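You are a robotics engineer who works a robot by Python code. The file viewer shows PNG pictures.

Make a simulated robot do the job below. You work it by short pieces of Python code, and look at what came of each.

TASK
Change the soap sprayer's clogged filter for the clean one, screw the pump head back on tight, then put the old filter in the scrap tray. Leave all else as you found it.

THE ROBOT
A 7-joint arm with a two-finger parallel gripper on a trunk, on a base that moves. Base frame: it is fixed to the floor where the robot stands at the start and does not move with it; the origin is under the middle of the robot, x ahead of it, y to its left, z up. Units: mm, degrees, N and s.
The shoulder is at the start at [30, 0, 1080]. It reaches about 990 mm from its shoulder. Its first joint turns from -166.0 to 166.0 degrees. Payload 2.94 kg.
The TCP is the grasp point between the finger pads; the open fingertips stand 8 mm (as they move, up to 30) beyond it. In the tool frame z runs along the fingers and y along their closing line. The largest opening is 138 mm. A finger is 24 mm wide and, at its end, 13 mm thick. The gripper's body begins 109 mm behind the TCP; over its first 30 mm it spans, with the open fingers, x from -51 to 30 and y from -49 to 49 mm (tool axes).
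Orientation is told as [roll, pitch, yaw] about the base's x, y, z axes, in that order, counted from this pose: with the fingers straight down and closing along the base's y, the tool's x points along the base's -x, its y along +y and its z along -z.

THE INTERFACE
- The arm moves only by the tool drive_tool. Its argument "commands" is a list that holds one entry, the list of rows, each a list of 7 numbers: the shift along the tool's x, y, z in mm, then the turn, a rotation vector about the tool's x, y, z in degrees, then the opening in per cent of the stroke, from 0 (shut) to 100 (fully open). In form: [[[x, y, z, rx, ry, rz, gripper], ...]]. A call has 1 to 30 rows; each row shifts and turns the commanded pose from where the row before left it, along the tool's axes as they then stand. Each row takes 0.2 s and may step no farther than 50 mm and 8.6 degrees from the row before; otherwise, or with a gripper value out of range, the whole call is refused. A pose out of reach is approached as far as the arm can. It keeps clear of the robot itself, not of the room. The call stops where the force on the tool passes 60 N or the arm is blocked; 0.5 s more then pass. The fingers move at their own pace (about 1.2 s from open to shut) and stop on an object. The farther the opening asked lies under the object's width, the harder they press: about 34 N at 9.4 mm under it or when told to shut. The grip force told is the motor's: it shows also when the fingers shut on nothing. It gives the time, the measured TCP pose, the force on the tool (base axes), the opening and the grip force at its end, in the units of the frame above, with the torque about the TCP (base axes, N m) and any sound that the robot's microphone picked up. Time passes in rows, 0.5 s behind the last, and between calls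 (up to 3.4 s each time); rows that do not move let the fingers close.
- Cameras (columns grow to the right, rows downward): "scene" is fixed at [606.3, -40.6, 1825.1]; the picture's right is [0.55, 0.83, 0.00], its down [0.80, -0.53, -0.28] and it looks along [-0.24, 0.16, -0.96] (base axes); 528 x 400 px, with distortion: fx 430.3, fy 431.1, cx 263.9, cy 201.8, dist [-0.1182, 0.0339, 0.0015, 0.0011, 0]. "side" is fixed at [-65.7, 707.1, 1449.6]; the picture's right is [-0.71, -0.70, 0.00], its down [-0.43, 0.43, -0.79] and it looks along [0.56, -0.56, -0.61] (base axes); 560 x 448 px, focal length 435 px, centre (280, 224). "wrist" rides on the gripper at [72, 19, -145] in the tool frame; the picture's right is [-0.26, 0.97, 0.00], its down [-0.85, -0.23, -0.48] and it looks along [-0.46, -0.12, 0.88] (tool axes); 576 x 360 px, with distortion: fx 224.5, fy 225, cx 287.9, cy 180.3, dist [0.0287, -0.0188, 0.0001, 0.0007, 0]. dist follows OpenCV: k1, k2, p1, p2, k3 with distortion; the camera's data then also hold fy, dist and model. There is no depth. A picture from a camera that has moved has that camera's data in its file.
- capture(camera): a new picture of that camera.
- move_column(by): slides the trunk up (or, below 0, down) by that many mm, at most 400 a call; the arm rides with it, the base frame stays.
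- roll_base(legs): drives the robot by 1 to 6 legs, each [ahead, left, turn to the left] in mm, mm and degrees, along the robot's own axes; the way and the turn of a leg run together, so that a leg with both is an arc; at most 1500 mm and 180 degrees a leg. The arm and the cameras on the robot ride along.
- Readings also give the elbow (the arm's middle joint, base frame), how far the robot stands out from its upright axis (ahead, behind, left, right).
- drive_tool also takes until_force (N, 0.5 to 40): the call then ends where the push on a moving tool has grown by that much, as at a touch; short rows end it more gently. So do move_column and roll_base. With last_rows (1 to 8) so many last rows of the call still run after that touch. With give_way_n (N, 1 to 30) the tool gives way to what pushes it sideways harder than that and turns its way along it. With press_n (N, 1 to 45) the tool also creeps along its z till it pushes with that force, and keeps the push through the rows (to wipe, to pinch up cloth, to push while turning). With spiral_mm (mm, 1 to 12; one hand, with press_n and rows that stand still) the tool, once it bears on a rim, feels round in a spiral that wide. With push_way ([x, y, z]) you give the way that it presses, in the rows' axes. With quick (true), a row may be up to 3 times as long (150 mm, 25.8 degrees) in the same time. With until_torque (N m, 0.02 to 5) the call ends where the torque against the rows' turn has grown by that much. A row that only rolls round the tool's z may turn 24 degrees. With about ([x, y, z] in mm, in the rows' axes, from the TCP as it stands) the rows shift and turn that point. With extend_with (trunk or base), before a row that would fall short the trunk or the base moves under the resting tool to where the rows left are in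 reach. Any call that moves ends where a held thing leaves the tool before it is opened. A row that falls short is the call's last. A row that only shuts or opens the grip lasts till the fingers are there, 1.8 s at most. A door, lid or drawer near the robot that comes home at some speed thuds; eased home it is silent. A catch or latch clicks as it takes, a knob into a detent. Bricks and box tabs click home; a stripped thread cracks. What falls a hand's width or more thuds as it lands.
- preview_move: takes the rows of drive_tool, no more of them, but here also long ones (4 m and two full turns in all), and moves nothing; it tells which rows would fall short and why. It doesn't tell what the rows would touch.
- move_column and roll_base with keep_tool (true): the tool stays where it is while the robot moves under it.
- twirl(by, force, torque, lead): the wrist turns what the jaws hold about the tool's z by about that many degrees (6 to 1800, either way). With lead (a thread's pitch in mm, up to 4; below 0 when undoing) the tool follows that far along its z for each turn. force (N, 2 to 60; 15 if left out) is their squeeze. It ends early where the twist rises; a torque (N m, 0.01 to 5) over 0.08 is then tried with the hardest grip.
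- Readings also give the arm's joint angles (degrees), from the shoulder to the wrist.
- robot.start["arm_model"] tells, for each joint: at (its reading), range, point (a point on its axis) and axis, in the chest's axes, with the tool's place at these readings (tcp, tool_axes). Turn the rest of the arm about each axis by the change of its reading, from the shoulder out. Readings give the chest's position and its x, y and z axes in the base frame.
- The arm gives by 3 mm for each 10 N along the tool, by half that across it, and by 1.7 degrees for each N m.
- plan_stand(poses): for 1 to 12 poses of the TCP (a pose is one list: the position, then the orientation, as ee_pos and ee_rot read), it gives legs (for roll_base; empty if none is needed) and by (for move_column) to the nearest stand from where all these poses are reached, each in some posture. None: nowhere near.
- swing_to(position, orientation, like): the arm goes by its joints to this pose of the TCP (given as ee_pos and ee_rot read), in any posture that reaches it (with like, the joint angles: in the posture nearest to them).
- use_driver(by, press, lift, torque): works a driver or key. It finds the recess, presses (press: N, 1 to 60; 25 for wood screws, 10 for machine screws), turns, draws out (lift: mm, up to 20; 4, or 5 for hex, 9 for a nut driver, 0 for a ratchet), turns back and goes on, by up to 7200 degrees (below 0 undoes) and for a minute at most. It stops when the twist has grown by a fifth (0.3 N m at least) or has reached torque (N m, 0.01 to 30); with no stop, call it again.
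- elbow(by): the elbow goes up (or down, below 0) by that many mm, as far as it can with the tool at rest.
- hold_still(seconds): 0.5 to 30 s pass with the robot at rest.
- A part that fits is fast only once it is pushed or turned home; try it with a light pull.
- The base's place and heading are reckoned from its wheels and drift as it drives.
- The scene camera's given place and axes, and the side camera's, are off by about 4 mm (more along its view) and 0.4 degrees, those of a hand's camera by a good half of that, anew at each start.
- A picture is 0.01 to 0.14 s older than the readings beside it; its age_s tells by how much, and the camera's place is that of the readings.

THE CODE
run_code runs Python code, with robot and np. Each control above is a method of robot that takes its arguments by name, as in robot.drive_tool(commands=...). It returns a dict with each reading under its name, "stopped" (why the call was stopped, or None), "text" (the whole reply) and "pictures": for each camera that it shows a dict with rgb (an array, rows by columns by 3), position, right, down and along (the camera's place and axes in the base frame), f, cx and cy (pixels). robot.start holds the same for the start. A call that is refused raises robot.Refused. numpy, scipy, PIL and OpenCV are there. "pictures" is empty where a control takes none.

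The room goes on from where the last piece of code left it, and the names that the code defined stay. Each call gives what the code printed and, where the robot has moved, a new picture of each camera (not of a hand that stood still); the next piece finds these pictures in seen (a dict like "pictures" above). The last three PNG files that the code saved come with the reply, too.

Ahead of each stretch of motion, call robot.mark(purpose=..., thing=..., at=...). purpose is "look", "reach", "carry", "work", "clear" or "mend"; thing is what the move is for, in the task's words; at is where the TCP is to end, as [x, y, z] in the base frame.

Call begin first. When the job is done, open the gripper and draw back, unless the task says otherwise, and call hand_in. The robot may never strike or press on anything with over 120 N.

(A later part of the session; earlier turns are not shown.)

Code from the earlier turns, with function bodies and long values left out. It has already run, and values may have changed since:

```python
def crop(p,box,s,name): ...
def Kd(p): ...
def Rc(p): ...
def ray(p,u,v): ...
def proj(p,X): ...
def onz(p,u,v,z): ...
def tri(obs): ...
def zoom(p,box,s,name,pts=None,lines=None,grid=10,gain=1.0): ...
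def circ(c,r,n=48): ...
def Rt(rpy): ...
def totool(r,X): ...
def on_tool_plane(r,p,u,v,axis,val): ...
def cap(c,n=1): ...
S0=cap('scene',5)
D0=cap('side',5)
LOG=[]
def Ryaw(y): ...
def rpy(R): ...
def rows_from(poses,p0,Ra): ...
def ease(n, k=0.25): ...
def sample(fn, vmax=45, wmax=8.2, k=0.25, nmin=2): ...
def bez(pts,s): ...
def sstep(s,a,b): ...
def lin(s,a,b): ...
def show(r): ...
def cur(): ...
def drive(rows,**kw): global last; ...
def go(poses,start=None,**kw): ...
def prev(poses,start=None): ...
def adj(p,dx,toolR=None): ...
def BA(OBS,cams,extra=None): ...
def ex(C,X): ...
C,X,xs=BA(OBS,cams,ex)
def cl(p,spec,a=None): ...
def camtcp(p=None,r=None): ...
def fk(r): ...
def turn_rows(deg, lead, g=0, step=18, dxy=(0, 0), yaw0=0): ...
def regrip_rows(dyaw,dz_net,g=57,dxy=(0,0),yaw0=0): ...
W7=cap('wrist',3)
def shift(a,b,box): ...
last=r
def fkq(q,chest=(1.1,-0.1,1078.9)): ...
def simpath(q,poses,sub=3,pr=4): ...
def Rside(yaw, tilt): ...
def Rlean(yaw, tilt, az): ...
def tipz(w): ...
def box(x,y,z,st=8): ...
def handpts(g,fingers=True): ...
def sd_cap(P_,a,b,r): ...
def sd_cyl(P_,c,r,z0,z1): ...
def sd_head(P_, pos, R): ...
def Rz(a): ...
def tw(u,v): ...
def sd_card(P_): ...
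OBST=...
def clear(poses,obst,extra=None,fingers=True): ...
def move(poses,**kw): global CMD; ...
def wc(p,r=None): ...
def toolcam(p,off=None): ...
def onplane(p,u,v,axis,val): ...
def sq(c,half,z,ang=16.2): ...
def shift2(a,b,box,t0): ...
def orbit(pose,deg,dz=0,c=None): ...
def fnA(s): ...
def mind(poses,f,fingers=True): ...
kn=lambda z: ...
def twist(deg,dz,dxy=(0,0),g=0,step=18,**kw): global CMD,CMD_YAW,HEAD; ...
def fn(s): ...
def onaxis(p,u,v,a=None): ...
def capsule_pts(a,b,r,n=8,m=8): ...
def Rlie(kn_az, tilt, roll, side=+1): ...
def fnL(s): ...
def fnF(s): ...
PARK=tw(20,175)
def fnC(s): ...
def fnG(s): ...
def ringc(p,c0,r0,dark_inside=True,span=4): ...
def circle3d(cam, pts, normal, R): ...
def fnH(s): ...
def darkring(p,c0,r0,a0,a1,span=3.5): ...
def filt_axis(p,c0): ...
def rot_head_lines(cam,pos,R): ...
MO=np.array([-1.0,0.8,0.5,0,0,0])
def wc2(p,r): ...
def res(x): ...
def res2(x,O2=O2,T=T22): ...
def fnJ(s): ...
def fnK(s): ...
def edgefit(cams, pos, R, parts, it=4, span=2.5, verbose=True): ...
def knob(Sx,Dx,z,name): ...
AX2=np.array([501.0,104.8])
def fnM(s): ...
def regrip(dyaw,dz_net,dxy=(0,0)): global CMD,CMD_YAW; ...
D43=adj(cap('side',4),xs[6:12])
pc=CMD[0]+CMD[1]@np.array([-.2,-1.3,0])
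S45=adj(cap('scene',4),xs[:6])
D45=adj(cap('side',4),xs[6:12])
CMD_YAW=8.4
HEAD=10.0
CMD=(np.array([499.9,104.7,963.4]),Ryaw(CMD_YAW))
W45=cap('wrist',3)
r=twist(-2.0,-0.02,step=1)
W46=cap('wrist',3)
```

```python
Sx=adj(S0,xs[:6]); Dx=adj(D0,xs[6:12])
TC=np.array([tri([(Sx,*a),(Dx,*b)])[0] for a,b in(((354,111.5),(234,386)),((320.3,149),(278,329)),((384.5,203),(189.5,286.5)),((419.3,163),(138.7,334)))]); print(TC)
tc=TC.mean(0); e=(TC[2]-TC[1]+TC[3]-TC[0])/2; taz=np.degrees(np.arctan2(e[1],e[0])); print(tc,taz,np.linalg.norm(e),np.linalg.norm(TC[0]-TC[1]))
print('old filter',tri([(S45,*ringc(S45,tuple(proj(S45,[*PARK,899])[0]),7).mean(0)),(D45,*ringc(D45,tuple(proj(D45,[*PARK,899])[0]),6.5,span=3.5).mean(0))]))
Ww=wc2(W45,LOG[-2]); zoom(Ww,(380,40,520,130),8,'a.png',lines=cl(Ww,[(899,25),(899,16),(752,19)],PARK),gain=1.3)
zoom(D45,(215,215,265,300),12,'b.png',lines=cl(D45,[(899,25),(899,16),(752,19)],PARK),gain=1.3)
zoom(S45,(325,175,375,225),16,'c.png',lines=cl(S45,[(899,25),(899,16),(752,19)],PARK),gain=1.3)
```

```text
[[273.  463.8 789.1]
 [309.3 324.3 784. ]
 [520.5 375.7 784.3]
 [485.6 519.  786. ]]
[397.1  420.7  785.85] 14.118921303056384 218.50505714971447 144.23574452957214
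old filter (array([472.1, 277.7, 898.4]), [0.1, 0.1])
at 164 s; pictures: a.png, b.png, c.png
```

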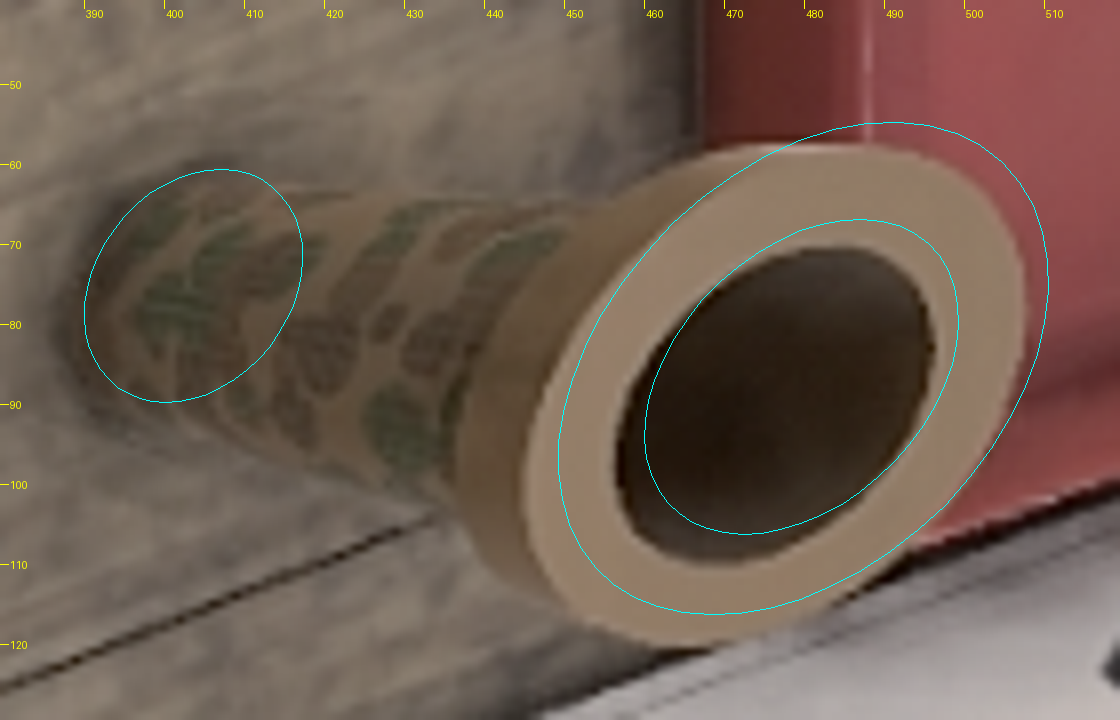

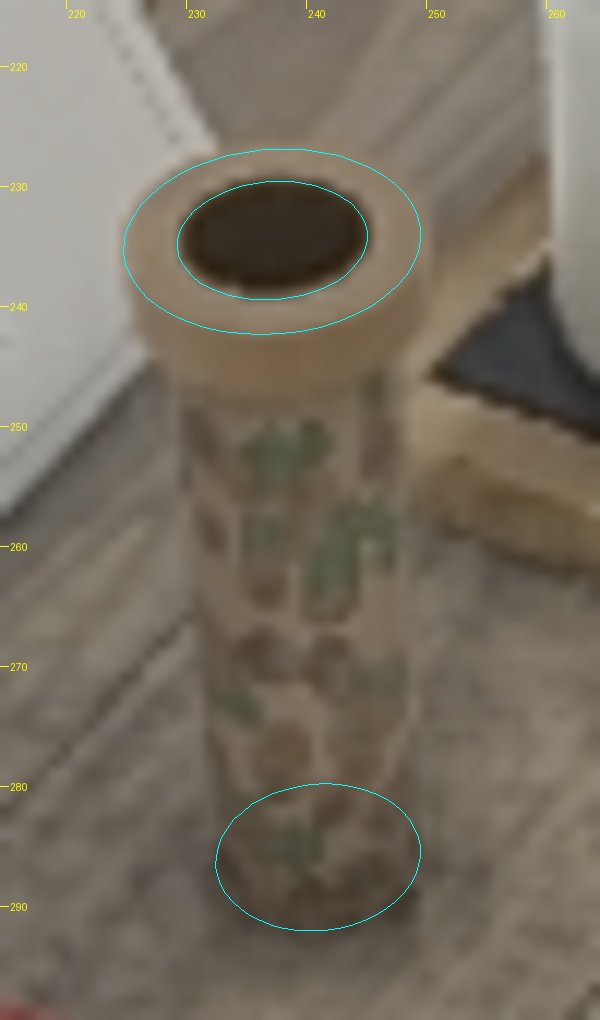

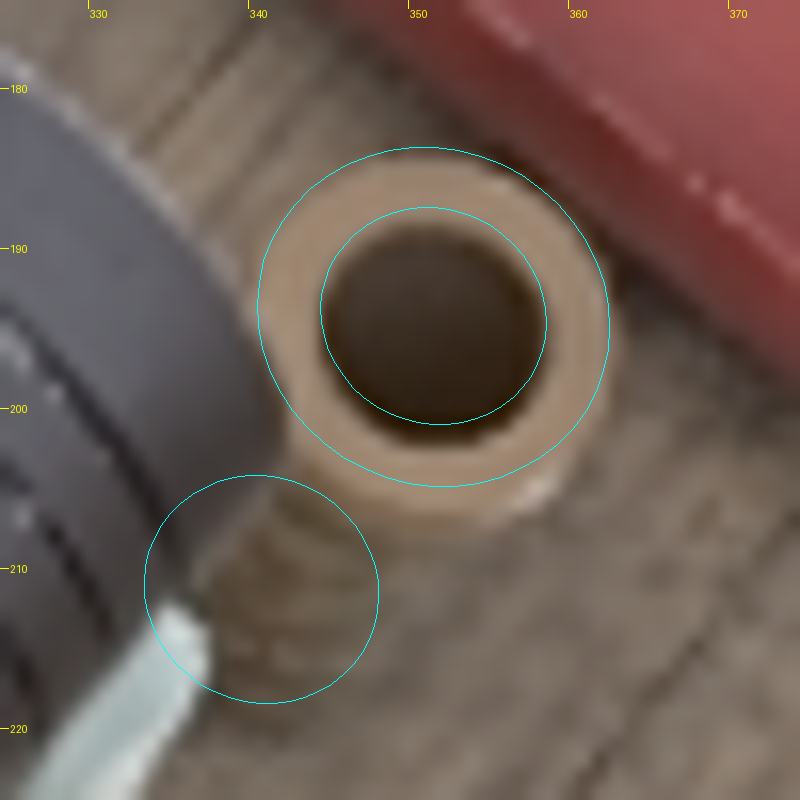

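```python
OF=np.array([472.6,277.3]); LN=55; AZ=14.1
RO=Rlean(AZ,LN,AZ); Fc=np.array([0,0,17.]); gp=np.array([*OF,839.]); GO=gp-RO@Fc; PO=GO-42*RO[:,2]
TZ=Rz(taz)
def sd_tray(P_):
    Q=(P_-[tc[0],tc[1],0])@TZ; d=np.abs(Q[:,:2])-[113,75]; dd=np.minimum(d.max(1),0)+np.linalg.norm(np.maximum(d,0),axis=1)
    wall=np.abs(dd+2)-2; dz=Q[:,2]-789
    return np.minimum(np.maximum(wall,dz),0)+np.hypot(np.maximum(wall,0),np.maximum(dz,0))
ob=dict(OBST); ob.pop('clean'); ob['old']=lambda P_:np.minimum(sd_cyl(P_,OF,20,750,899),sd_cyl(P_,OF,25,885,899)); ob['head']=lambda P_:sd_head(P_,np.array([*AX2,950.]),Rz(26.3)); ob['tray']=sd_tray
pA=CMD[0].copy(); RA=Ryaw(8.2); pU=pA+[0,0,62]
def fnO(s): return (bez([pU,pU+[0,0,62],[455,235,1120],PO+[-45,5,120],PO-45*RO[:,2],PO],s),Rlean(8.2+(AZ-8.2)*sstep(s,.1,.6),LN*lin(s,.15,.95),AZ),57-10*sstep(s,.3,.8))
PP=[fnO(s) for s in np.linspace(0,1,100)]; clear(PP,ob); clear([(PO+(GO-PO)*s,RO,46) for s in np.linspace(0,1,8)],ob)
BO=[(pA,RA,0),(pA,RA,57),(pA+[0,0,10],RA,57),(pA+[0,0,32],RA,57),(pU,RA,57)]+sample(fnO,k=0,vmax=38)[:-1]+[fnO(.985),fnO(1)]
print(len(BO)); q=simpath(last['joint angles'],BO+[(GO,RO,0)],pr=3); pv=prev(BO+[(GO,RO,0)],start=CMD)
FO=(np.vstack([capsule_pts((0,0,-90),(0,0,45),20,12,16),capsule_pts((0,0,45),(0,0,59),25,2,16)]))@RO+Fc
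RT=Rlean(AZ,LN-87.7,AZ); gt=np.array([*(tc[:2]+TZ[:2,0]*15.5),790.])
def fnT(s):
    R=Rlean(AZ,LN-87.7*lin(s,.12,.85),AZ); g=bez([gp,gp+[0,0,55],gp+[-25,70,75],gt+[0,-5,95],gt],s); return (g-R@Fc,R,0)
PT=[fnT(s)[:2]+(29,) for s in np.linspace(0,1,80)]; ob2=dict(ob); ob2.pop('old'); clear(PT,ob2,extra=FO); clear([(gt-[0,0,14]-RT@Fc,RT,42)],ob2,extra=FO); print((FO@RT.T-RT@Fc)[:,2].min(),(handpts(29)@RT.T-RT@Fc)[:,2].min())
BT=sample(fnT,vmax=28,wmax=7.5); print(len(BT)); simpath(q,BT,pr=3); pv2=prev(BO[4::2]+[(GO,RO,0)]+BT,start=CMD)
```

```text
clear {'bottle': (61.0, 99), 'neck': (35.3, 0), 'card': (159.2, 99), 'table': (97.6, 99), 'wall': (370.3, 0), 'old': (18.1, 99), 'head': (1.0, 14), 'tray': (69.2, 99)}
clear {'bottle': (55.3, 7), 'neck': (91.4, 7), 'card': (117.2, 7), 'table': (73.4, 7), 'wall': (554.3, 7), 'old': (12.0, 4), 'head': (96.2, 6), 'tray': (50.9, 7)}
16
0 [500. 105. 963.] [ -9.  22.   4. 101.  -2.  57.   6.] elbow [ 198.   29. 1398.] wrist [ 500.  105. 1235.]
3 [500. 105. 995.] [-9. 20.  5. 98. -2. 61.  6.] elbow [ 186.   27. 1405.] wrist [ 500.  105. 1267.]
6 [ 480.  148. 1069.] [-13.  12.   7.  98.  -2.  65.  11.] elbow [ 135.   28. 1424.] wrist [ 456.  142. 1340.]
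9 [ 429.  227. 1029.] [-22.   1.  12. 122. -15.  35.  32.] elbow [  64.   21. 1438.] wrist [ 320.  199. 1277.]
12 [403. 259. 933.] [ -38.   10.   10.  142. -112.   26.  139.] elbow [ 101.   63. 1428.] wrist [ 224.  214. 1135.]
15 [426. 266. 873.] [ -38.   31.   13.  145. -140.   55.  170.] elbow [ 193.  136. 1372.] wrist [ 210.  211. 1029.]
16 [459. 274. 849.] [ -34.   37.   12.  139. -144.   55.  169.] elbow [ 225.  144. 1348.] wrist [ 243.  220. 1005.]
every row is in reach
clear {'bottle': (66.5, 0), 'neck': (102.2, 2), 'card': (57.9, 79), 'table': (-1.0, 0), 'wall': (566.0, 0), 'head': (104.4, 5), 'tray': (22.5, 35)}
clear {'bottle': (213.4, 0), 'neck': (253.4, 0), 'card': (50.8, 0), 'table': (2.6, 0), 'wall': (711.8, 0), 'head': (250.3, 0), 'tray': (19.7, 0)}
-23.381368734698555 -16.975681785807883
18
0 [459. 274. 856.] [ -33.   35.   14.  139. -143.   54.  168.] elbow [ 223.  137. 1353.] wrist [ 243.  220. 1012.]
3 [455. 290. 888.] [ -32.   25.   15.  134. -124.   32.  147.] elbow [ 180.  103. 1392.] wrist [ 271.  244. 1083.]
6 [448. 324. 905.] [-27.  25.  19. 114. -42.  28.  65.] elbow [ 185.   92. 1393.] wrist [ 347.  299. 1158.]
9 [437. 364. 902.] [-21.  40.  30.  89. -23.  57.  44.] elbow [ 260.  107. 1338.] wrist [ 436.  364. 1174.]
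12 [428. 401. 876.] [-26.  61.  32.  58. -16.  85.  37.] elbow [ 317.  160. 1231.] wrist [ 525.  426. 1129.]
15 [422. 424. 824.] [-34.  80.  31.  29. -13. 103.  34.] elbow [ 321.  214. 1113.] wrist [ 564.  460. 1053.]
17 [421. 427. 804.] [-35.  82.  30.  26. -13. 102.  33.] elbow [ 319.  218. 1097.] wrist [ 564.  463. 1033.]
every row is in reach
at 164 s; pictures: scene, wrist, side
```

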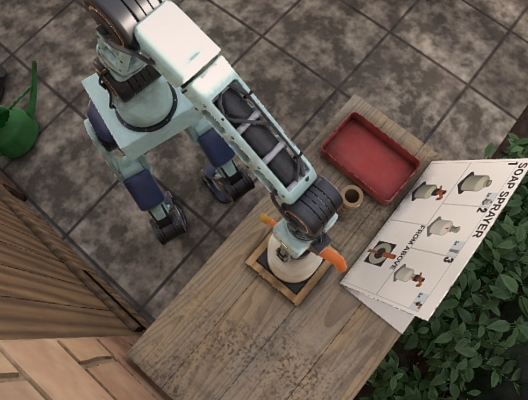

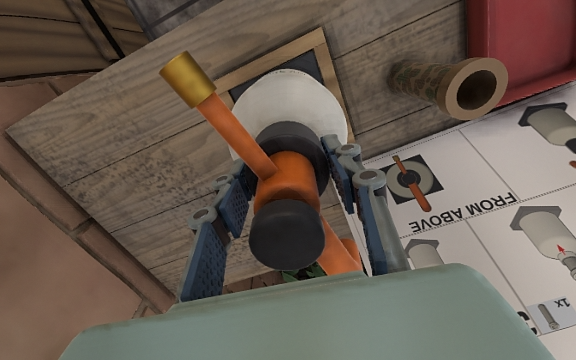

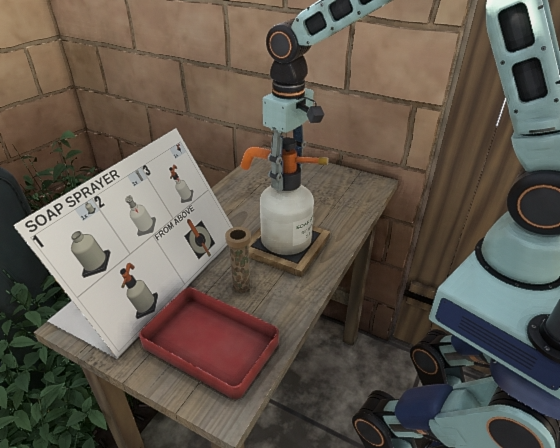

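```python
import io,contextlib
def trace(q,poses):
    out=[]
    for P_ in poses:
        with contextlib.redirect_stdout(io.StringIO()): q=simpath(q,[P_])
        out.append(q.copy())
    return np.array(out)
def plan(AZ,LN,AZ2):
    RO=Rlean(AZ,LN,AZ); GO=gp-RO@Fc; PO=GO-40*RO[:,2]; pU=pA+[0,0,80]
    def fnO(s):
        az=8.2+(AZ-8.2)*sstep(s,.05,.5)
        return (bez([pU,pU+[0,0,50],[470,250,1100],PO-25*RO[:,2]+[0,0,100],PO-35*RO[:,2],PO],s),Rlean(az,LN*lin(s,.15,.95),AZ),57-10*sstep(s,.3,.8))
    e2=Rz(AZ2)[:2,0]; gt=np.array([*(tc[:2]+e2*10-TZ[:2,0]*5),789.])
    def fnT(s):
        az=AZ+(AZ2-AZ)*sstep(s,.15,.85); R=Rlean(az,LN-87.7*lin(s,.12,.85),az); g=bez([gp,gp+[0,0,55],gp+[-25,70,75],gt+[0,-5,95],gt],s); return (g-R@Fc,R,0)
    return RO,GO,PO,pU,fnO,fnT,gt
for AZ,LN,AZ2 in ((-5,60,10),(-20,60,5),(-35,62,0),(50,60,20),(65,60,25)):
    RO,GO,PO,pU,fnO,fnT,gt=plan(AZ,LN,AZ2)
    a=sample(fnO,k=0,vmax=38)+[(GO,RO,0)]; b=sample(fnT,vmax=28,wmax=7.5); Q=trace(last['joint angles'],[(pU,RA,0)]+a+b)
    print(AZ,LN,AZ2,'rows',len(a),len(b),'max step',np.abs(np.diff(Q[1:],axis=0)).max(0).round(),'travel',np.abs(np.diff(Q,axis=0)).sum().round(),'min j6',Q[:,5].min().round(),'pick',Q[len(a)].round(),'end',Q[-1].round())
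    clear([fnO(s) for s in np.linspace(0,1,60)]+[(GO,RO,46)],ob)
```

```text
-5 60 10 rows 11 18 max step [ 8.  9.  6. 11. 21.  9. 26.] travel 1034.0 min j6 32.0 pick [ -57.   42.    0.  129. -113.   56.  170.] end [-29.  72.  31.  50. -13.  86.  40.]
clear {'bottle': (64.9, 60), 'neck': (52.4, 0), 'card': (105.6, 60), 'table': (73.6, 60), 'wall': (370.3, 0), 'old': (12.0, 60), 'head': (7.9, 8), 'tray': (43.4, 60)}
-20 60 5 rows 12 19 max step [ 7.  8.  5. 10. 12.  8. 18.] travel 901.0 min j6 40.0 pick [-66.  46.  -6. 117. -87.  55. 160.] end [-28.  70.  29.  53. -10.  83.  43.]
clear {'bottle': (67.5, 60), 'neck': (52.4, 0), 'card': (97.1, 60), 'table': (73.6, 60), 'wall': (370.3, 0), 'old': (12.0, 60), 'head': (7.9, 8), 'tray': (42.7, 60)}
-35 62 0 rows 14 19 max step [ 6.  8.  5.  9.  8.  8. 16.] travel 794.0 min j6 45.0 pick [-69.  52. -10. 103. -66.  62. 150.] end [-28.  66.  26.  59.  -7.  77.  46.]
clear {'bottle': (73.0, 60), 'neck': (52.4, 0), 'card': (90.0, 60), 'table': (73.7, 60), 'wall': (370.3, 0), 'old': (12.0, 60), 'head': (7.8, 7), 'tray': (43.3, 60)}
50 60 20 rows 13 19 max step [10. 10. 10. 12. 49. 18. 55.] travel 1129.0 min j6 -95.0 pick [  -0.   42.   17.  140.  150.   54. -191.] end [ -27.   78.   49.   44.  147.  -94. -142.]
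clear {'bottle': (9.9, 49), 'neck': (38.3, 40), 'card': (99.0, 60), 'table': (73.6, 60), 'wall': (370.3, 0), 'old': (12.0, 60), 'head': (1.4, 18), 'tray': (56.3, 60)}
65 60 25 rows 14 20 max step [11. 12. 20. 13. 27. 21. 34.] travel 1128.0 min j6 -101.0 pick [  17.   46.   28.  132.  121.   40. -186.] end [ -26.   83.   63.   41.  132. -100. -142.]
clear {'bottle': (-17.5, 55), 'neck': (14.2, 44), 'card': (91.7, 60), 'table': (73.6, 60), 'wall': (321.0, 56), 'old': (12.0, 60), 'head': (-5.8, 51), 'tray': (62.4, 60)}
at 164 s; pictures: none, as the robot has not moved
```

```python
AZ,LN,AZ2=-35,62,2
RO,GO,PO,pU,fnO0,fnT,gt=plan(AZ,LN,AZ2)
def fnO(s):
    p,R,g=fnO0(s); return (bez([pU,pU+[0,0,68],[470,250,1095],PO-25*RO[:,2]+[0,0,100],PO-35*RO[:,2],PO],s),R,g)
PP=[fnO(s) for s in np.linspace(0,1,100)]; clear(PP,ob)
PT=[fnT(s)[:2]+(29,) for s in np.linspace(0,1,80)]
FO=(np.vstack([capsule_pts((0,0,-89),(0,0,45),20,12,16),capsule_pts((0,0,45),(0,0,59),25,2,16)]))@RO+Fc
clear(PT,ob2,extra=FO); RT=PT[-1][1]; clear([(gt-[0,0,13]-RT@Fc,RT,42)],ob2,extra=FO)
BO=[(pA,RA,0),(pA,RA,57),(pA+[0,0,12],RA,57),(pA+[0,0,42],RA,57),(pU,RA,57)]+sample(fnO,k=0,vmax=36)[:-1]+[fnO(.985),fnO(1)]
BT=sample(fnT,vmax=28,wmax=7.5)
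print(len(BO)); pv=prev(BO[4::2]+[(GO,RO,0)]+BT,start=CMD)
if 'every row' in pv['text'] and mind(PP,ob['head'])>7:
    robot.mark(purpose='clear',thing='pump head',at=pU.round().tolist())
    r=move(BO[:2])
    robot.mark(purpose='reach',thing='clogged filter',at=GO.round().tolist())
    r=move(BO[2:])
    W47=cap('wrist',3); r47=last; D47=adj(cap('side',4),xs[6:12]); S47=adj(cap('scene',4),xs[:6])
    T47=toolcam(W47,MO); upo=RO.T@[0,0,1]
    L=[proj(T47,circ([0,0,z],rr)@RO+Fc+[0,0,40]).tolist() for z,rr in((59,25),(45,25),(0,20),(-89,19))]
    zoom(T47,(170,20,410,270),4.5,'a.png',lines=L,gain=1.4)
    zoom(np.hstack([D0['rgb'][125:285,235:335],D47['rgb'][125:285,235:335]]),(0,0,200,160),6,'b.png',gain=1.3,grid=0)
```

```text
clear {'bottle': (93.6, 0), 'neck': (52.4, 0), 'card': (118.0, 99), 'table': (92.6, 99), 'wall': (370.3, 0), 'old': (18.9, 99), 'head': (12.9, 11), 'tray': (55.0, 99)}
clear {'bottle': (78.7, 0), 'neck': (123.1, 6), 'card': (68.4, 79), 'table': (0.0, 0), 'wall': (579.1, 0), 'head': (123.2, 4), 'tray': (16.1, 30)}
clear {'bottle': (202.5, 0), 'neck': (243.2, 0), 'card': (65.8, 0), 'table': (2.7, 0), 'wall': (686.0, 0), 'head': (222.7, 0), 'tray': (13.7, 0)}
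19
every row is in reach
{'stopped': None, 'time_s': 165.4, 'ee_pos': [502.5, 104.6, 965.4], 'ee_rot': [0.0, -0.1, 8.0], 'ft_force': [-0.5, 0.1, 0.5], 'wrist_torque': [0.02, 0.01, 0.0], 'opening': 78.8, 'grip_force': 0.2, 'joint angles': [-8.9, 22.7, 4.4, 100.1, -2.0, 57.1, 5.9]}
    ["joints allow a turn about the tool's z of: [210.0, -220.0]"]
   cmd [499.9 104.7 963.4] [0.  0.  8.2] elbow [196.4, 31.4, 1399.5]
{'stopped': None, 'time_s': 169.3, 'ee_pos': [434.8, 307.2, 868.9], 'ee_rot': [0.7, -62.1, -35.9], 'ft_force': [-0.7, 0.3, 0.2], 'wrist_torque': [-0.03, -0.01, -0.03], 'opening': 65.3, 'grip_force': 0.1, 'joint angles': [-69.3, 49.6, -5.5, 102.4, -64.5, 67.1, 149.3]}
    ["joints allow a turn about the tool's z of: [60.0, -320.0]"]
   cmd [431.4 306.2 865.8] [  0. -62. -35.] elbow [139.7, 276.7, 1286.4]
at 169 s; pictures: scene, wrist, side, a.png, b.png
```

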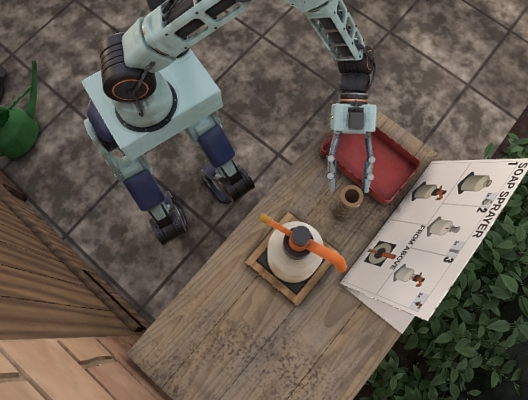

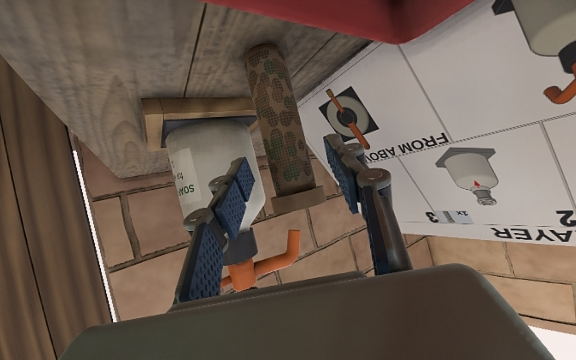

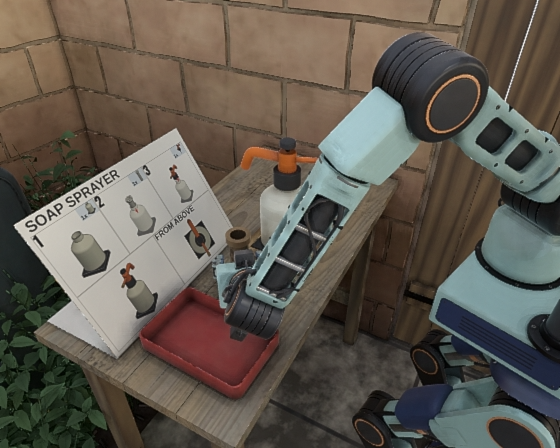

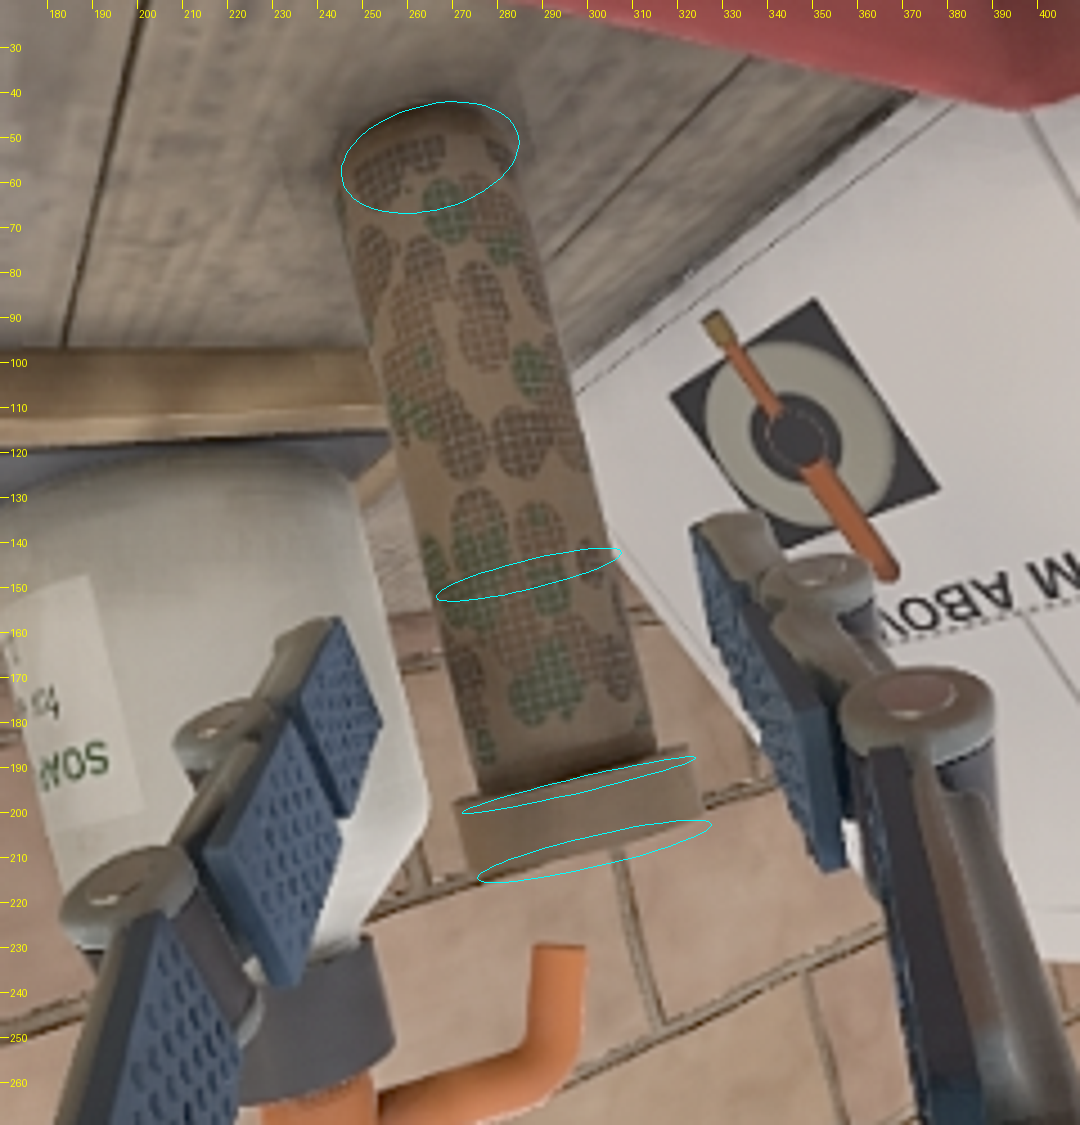

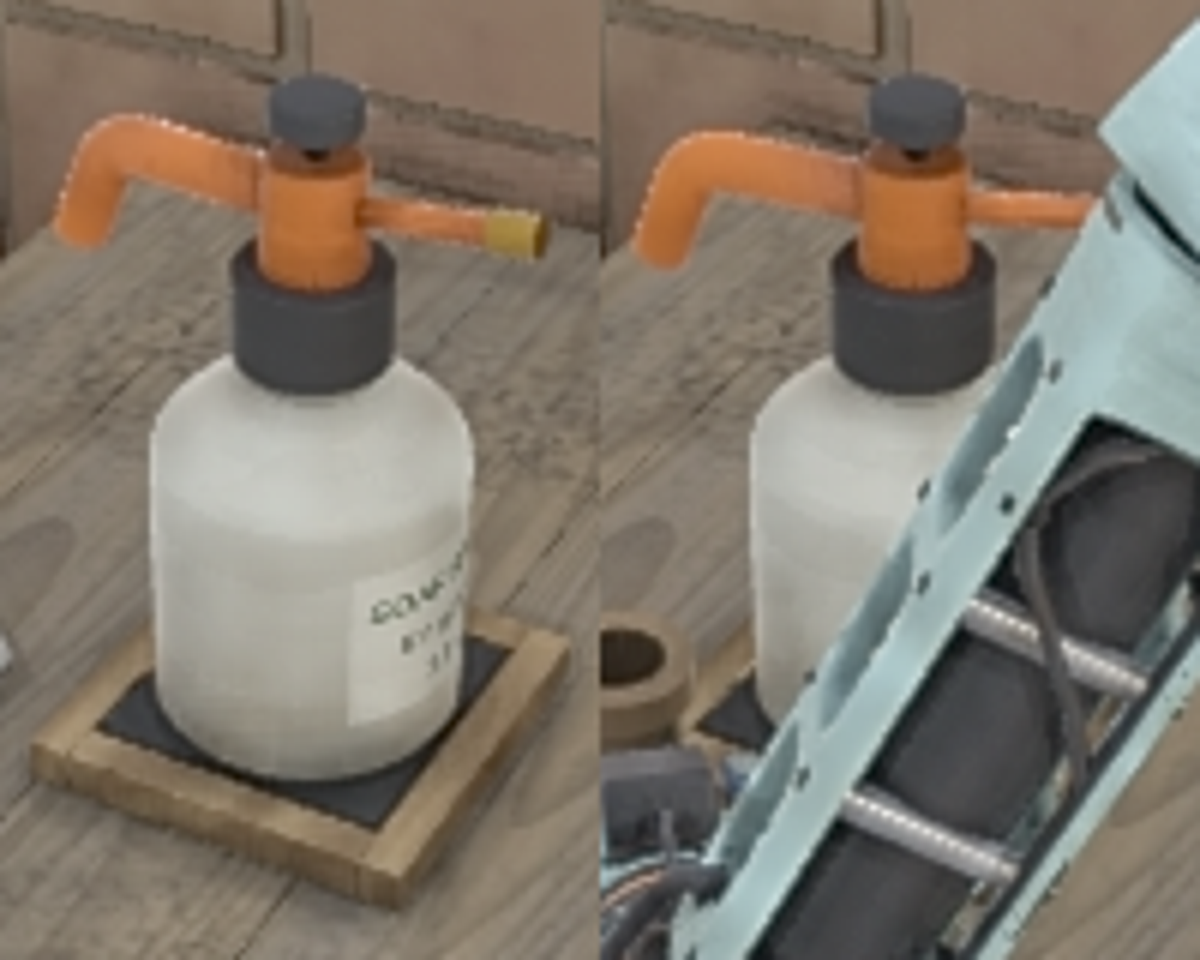

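```python
dO=RO@np.array([1.0,-1.5,0]); GO1=GO+dO; pa=CMD[0].copy()
r=move(sample(lambda s:(pa+(GO1-pa)*s,RO,47-5*s),vmax=14)+[(GO1,RO,33),(GO1,RO,22),(GO1,RO,22)])
W48=cap('wrist',3)
if 36<r['opening']<46 and r['grip_force']>12:
    robot.mark(purpose='carry',thing='clogged filter',at=(gt-[0,0,13]-RT@Fc).round().tolist())
    def fnT2(s):
        p,R,g=fnT(s); return (p+dO*(1-s),R,22)
    r=move(sample(fnT2,vmax=28,wmax=7.5))
    W49=cap('wrist',3); print('in hand',shift2(W48,W49,(262,110,300,175),(0,0)))
    zoom(np.hstack([W48['rgb'][10:280,190:390],W49['rgb'][10:280,190:390]]),(0,0,400,270),3.5,'a.png',gain=1.4,grid=0)
```

```text
{'stopped': None, 'time_s': 171.5, 'ee_pos': [462.5, 283.3, 849.1], 'ee_rot': [0.6, -62.3, -35.9], 'ft_force': [-0.1, -0.4, -0.6], 'wrist_torque': [-0.01, -0.01, -0.02], 'opening': 38.8, 'grip_force': 25.5, 'joint angles': [-66.8, 51.8, -7.6, 103.1, -67.5, 63.0, 150.9]}
    ['mean force: [-0.13, -0.05, 0.02]', "joints allow a turn about the tool's z of: [20.0, -320.0]"]
   cmd [459.1 284.9 846.1] [  0. -62. -35.] elbow [151.7, 278.7, 1275.3]
{'stopped': None, 'time_s': 175.8, 'ee_pos': [414.8, 420.6, 806.6], 'ee_rot': [-0.1, 25.4, 1.7], 'ft_force': [0.9, -0.1, -0.2], 'wrist_torque': [0.01, 0.01, -0.01], 'opening': 38.8, 'grip_force': 25.6, 'joint angles': [-26.2, 68.2, 31.4, 56.7, -12.3, 79.3, 46.8]}
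    ["joints allow a turn about the tool's z of: [140.0, -240.0]"]
   cmd [409.6 420.1 804.3] [ 0.  25.7  2. ] elbow [331.3, 168.1, 1186.0]
in hand [ 0.18 -0.08]
at 176 s; pictures: scene, wrist, side, a.png
```

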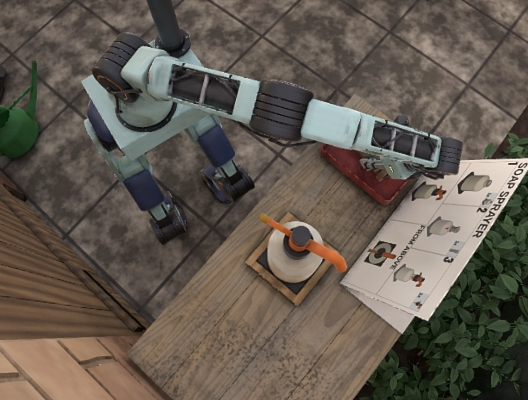

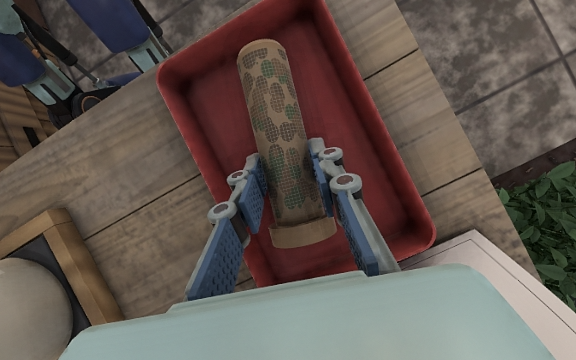

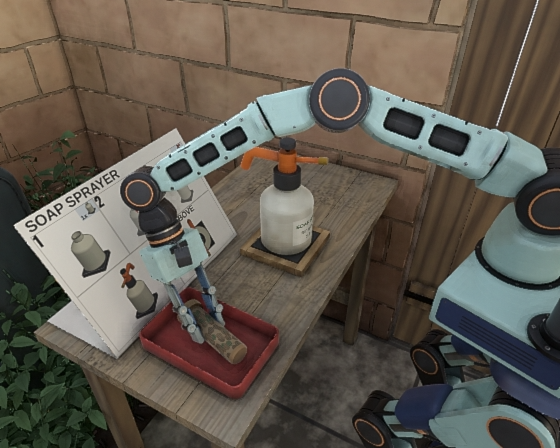

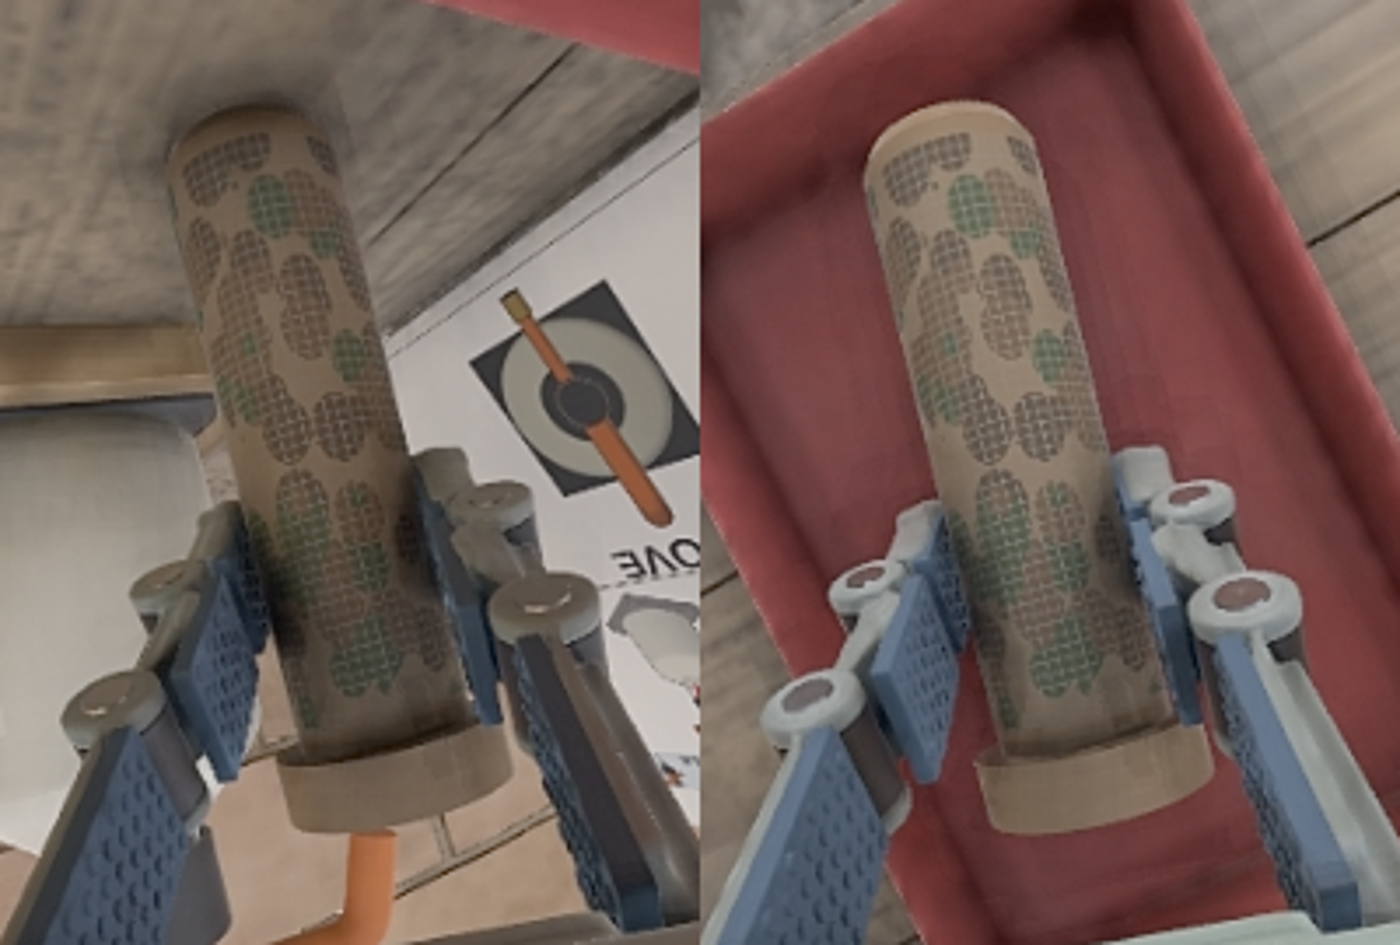

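```python
pc=CMD[0].copy(); z0=last['ee_pos'][2]
r=move([(pc+[0,0,-z],RT,22) for z in (4,8,11,13,15,17,19,21,23)],until_force=2.5)
dz=last['ee_pos'][2]-z0; print(dz)
if r['stopped']:
    CMD=(pc+[0,0,dz-0.3],RT); pA=CMD[0].copy(); pE=np.array([360,385,960.])
    def fnE(s): return (bez([pA,pA+[8,0,70],pE+[20,15,-35],pE],s),Rlean(2,-25.7*(1-sstep(s,.2,1)),2),42+58*sstep(s,.3,.8))
    ob3=dict(ob2); clear([fnE(s) for s in np.linspace(0,1,50)],ob3)
    robot.mark(purpose='clear',thing='clogged filter',at=pE.tolist())
    r=move([(pA,RT,42)]+sample(fnE,vmax=30))
    Df=adj(cap('side',5),xs[6:12]); Sf=adj(cap('scene',5),xs[:6]); Wf=cap('wrist',2)
```

```text
{'stopped': "stopped in row 7: the force on the tool changed by as much as was asked; the commanded pose now lies on the row's line, as far along as the tool got", 'time_s': 177.8, 'ee_pos': [414.1, 420.2, 791.8], 'ee_rot': [-0.1, 25.4, 1.7], 'ft_force': [0.0, 0.1, 1.4], 'wrist_torque': [0.0, -0.06, -0.03], 'opening': 38.8, 'grip_force': 25.8, 'joint angles': [-26.4, 69.5, 30.9, 56.4, -12.5, 78.2, 46.4]}
    ["joints allow a turn about the tool's z of: [140.0, -240.0]", "stopped in row 7: the force on the tool changed by as much as was asked; the commanded pose now lies on the row's line, as far along as the tool got"]
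   cmd [409.6 420.1 804.3] [ 0.  25.7  2. ] elbow [333.6, 171.0, 1177.3]
-14.800000000000068
clear {'bottle': (168.7, 37), 'neck': (193.9, 38), 'card': (71.3, 0), 'table': (8.9, 0), 'wall': (649.3, 49), 'head': (189.9, 38), 'tray': (13.5, 0)}
{'stopped': None, 'time_s': 180.3, 'ee_pos': [364.7, 383.5, 961.4], 'ee_rot': [0.2, -0.1, 2.1], 'ft_force': [-0.6, -0.7, 1.1], 'wrist_torque': [-0.04, 0.03, -0.02], 'opening': 137.8, 'grip_force': 0.0, 'joint angles': [-26.4, 29.3, 30.2, 95.0, -16.5, 59.9, 59.7]}
    ["joints allow a turn about the tool's z of: [130.0, -260.0]"]
   cmd [360. 385. 960.] [0. 0. 2.] elbow [203.8, 108.0, 1380.6]
at 180 s; pictures: scene, wrist, side
```

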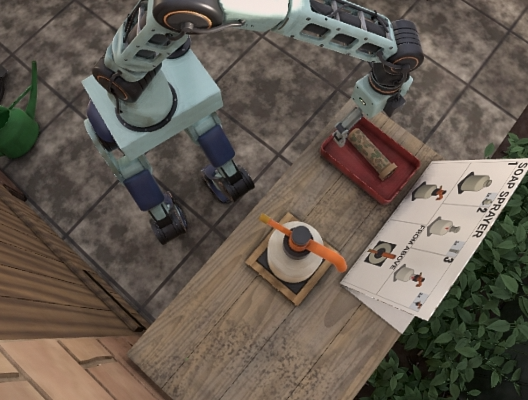

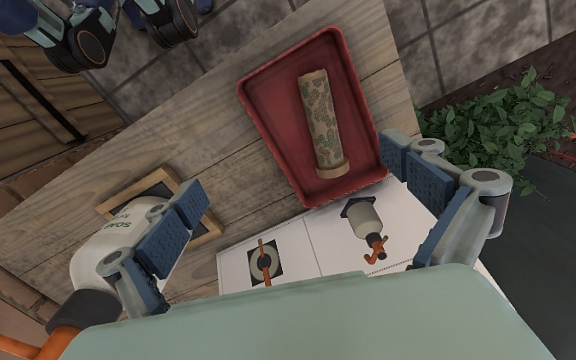

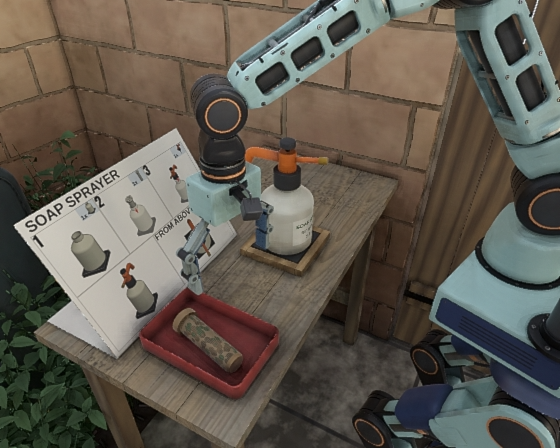

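```python
for nm,b in (('knob',(277,134,297,150)),('collar',(276,176,298,192)),('label',(290,222,308,247)),('frame',(280,262,310,280)),('card',(20,195,110,240)),('tray',(215,380,260,402))):
    print('side',nm,shift2(D0,Df,b,(0,0)))
for nm,b in (('card',(440,180,520,240)),('tray',(372,190,400,210)),('knob',(292,224,310,238))): print('scene',nm,shift2(S0,Sf,b,(0,0)))
print('filter at rest',shift2(Df,cap('side',3),(170,305,245,375),(0,0)))
print([ (r['time_s'],l) for r in LOG for l in r['text'].split('\n') if any(w in l.lower() for w in('sound','thud','crack','click','heard'))])
zoom(np.hstack([S0['rgb'][100:320,230:440],Sf['rgb'][100:320,230:440]]),(0,0,420,220),3.3,'a.png',gain=1.2,grid=0)
```

```text
side knob [-0.01  0.09]
side collar [-0.03 -0.02]
side label [-0.06  0.  ]
side frame [ 0.03 -0.01]
side card [-0.   -0.01]
side tray [0.01 0.16]
scene card [0.02 0.01]
scene tray [-0.12  0.03]
scene knob [0.16 0.03]
filter at rest [0. 0.]
[]
at 180 s; pictures: a.png
```

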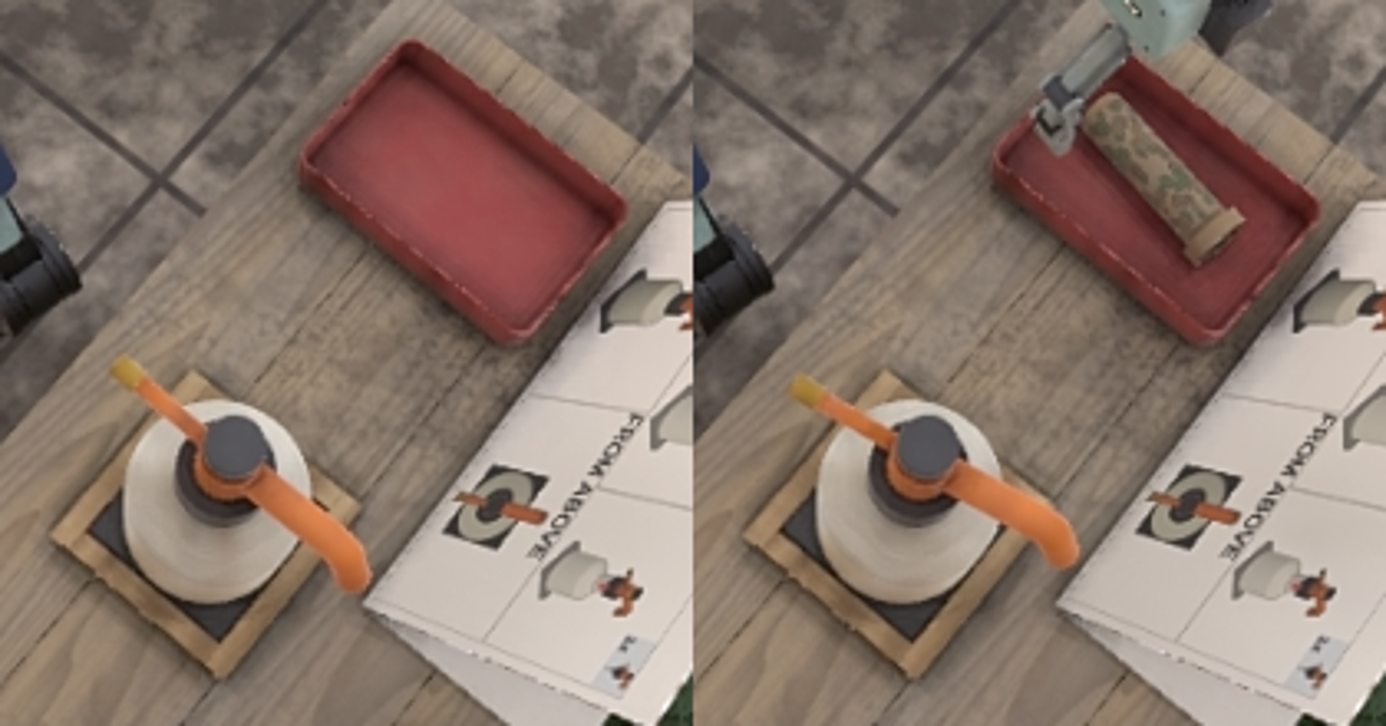

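Request:
hand_in()

```text
Handed in.
```

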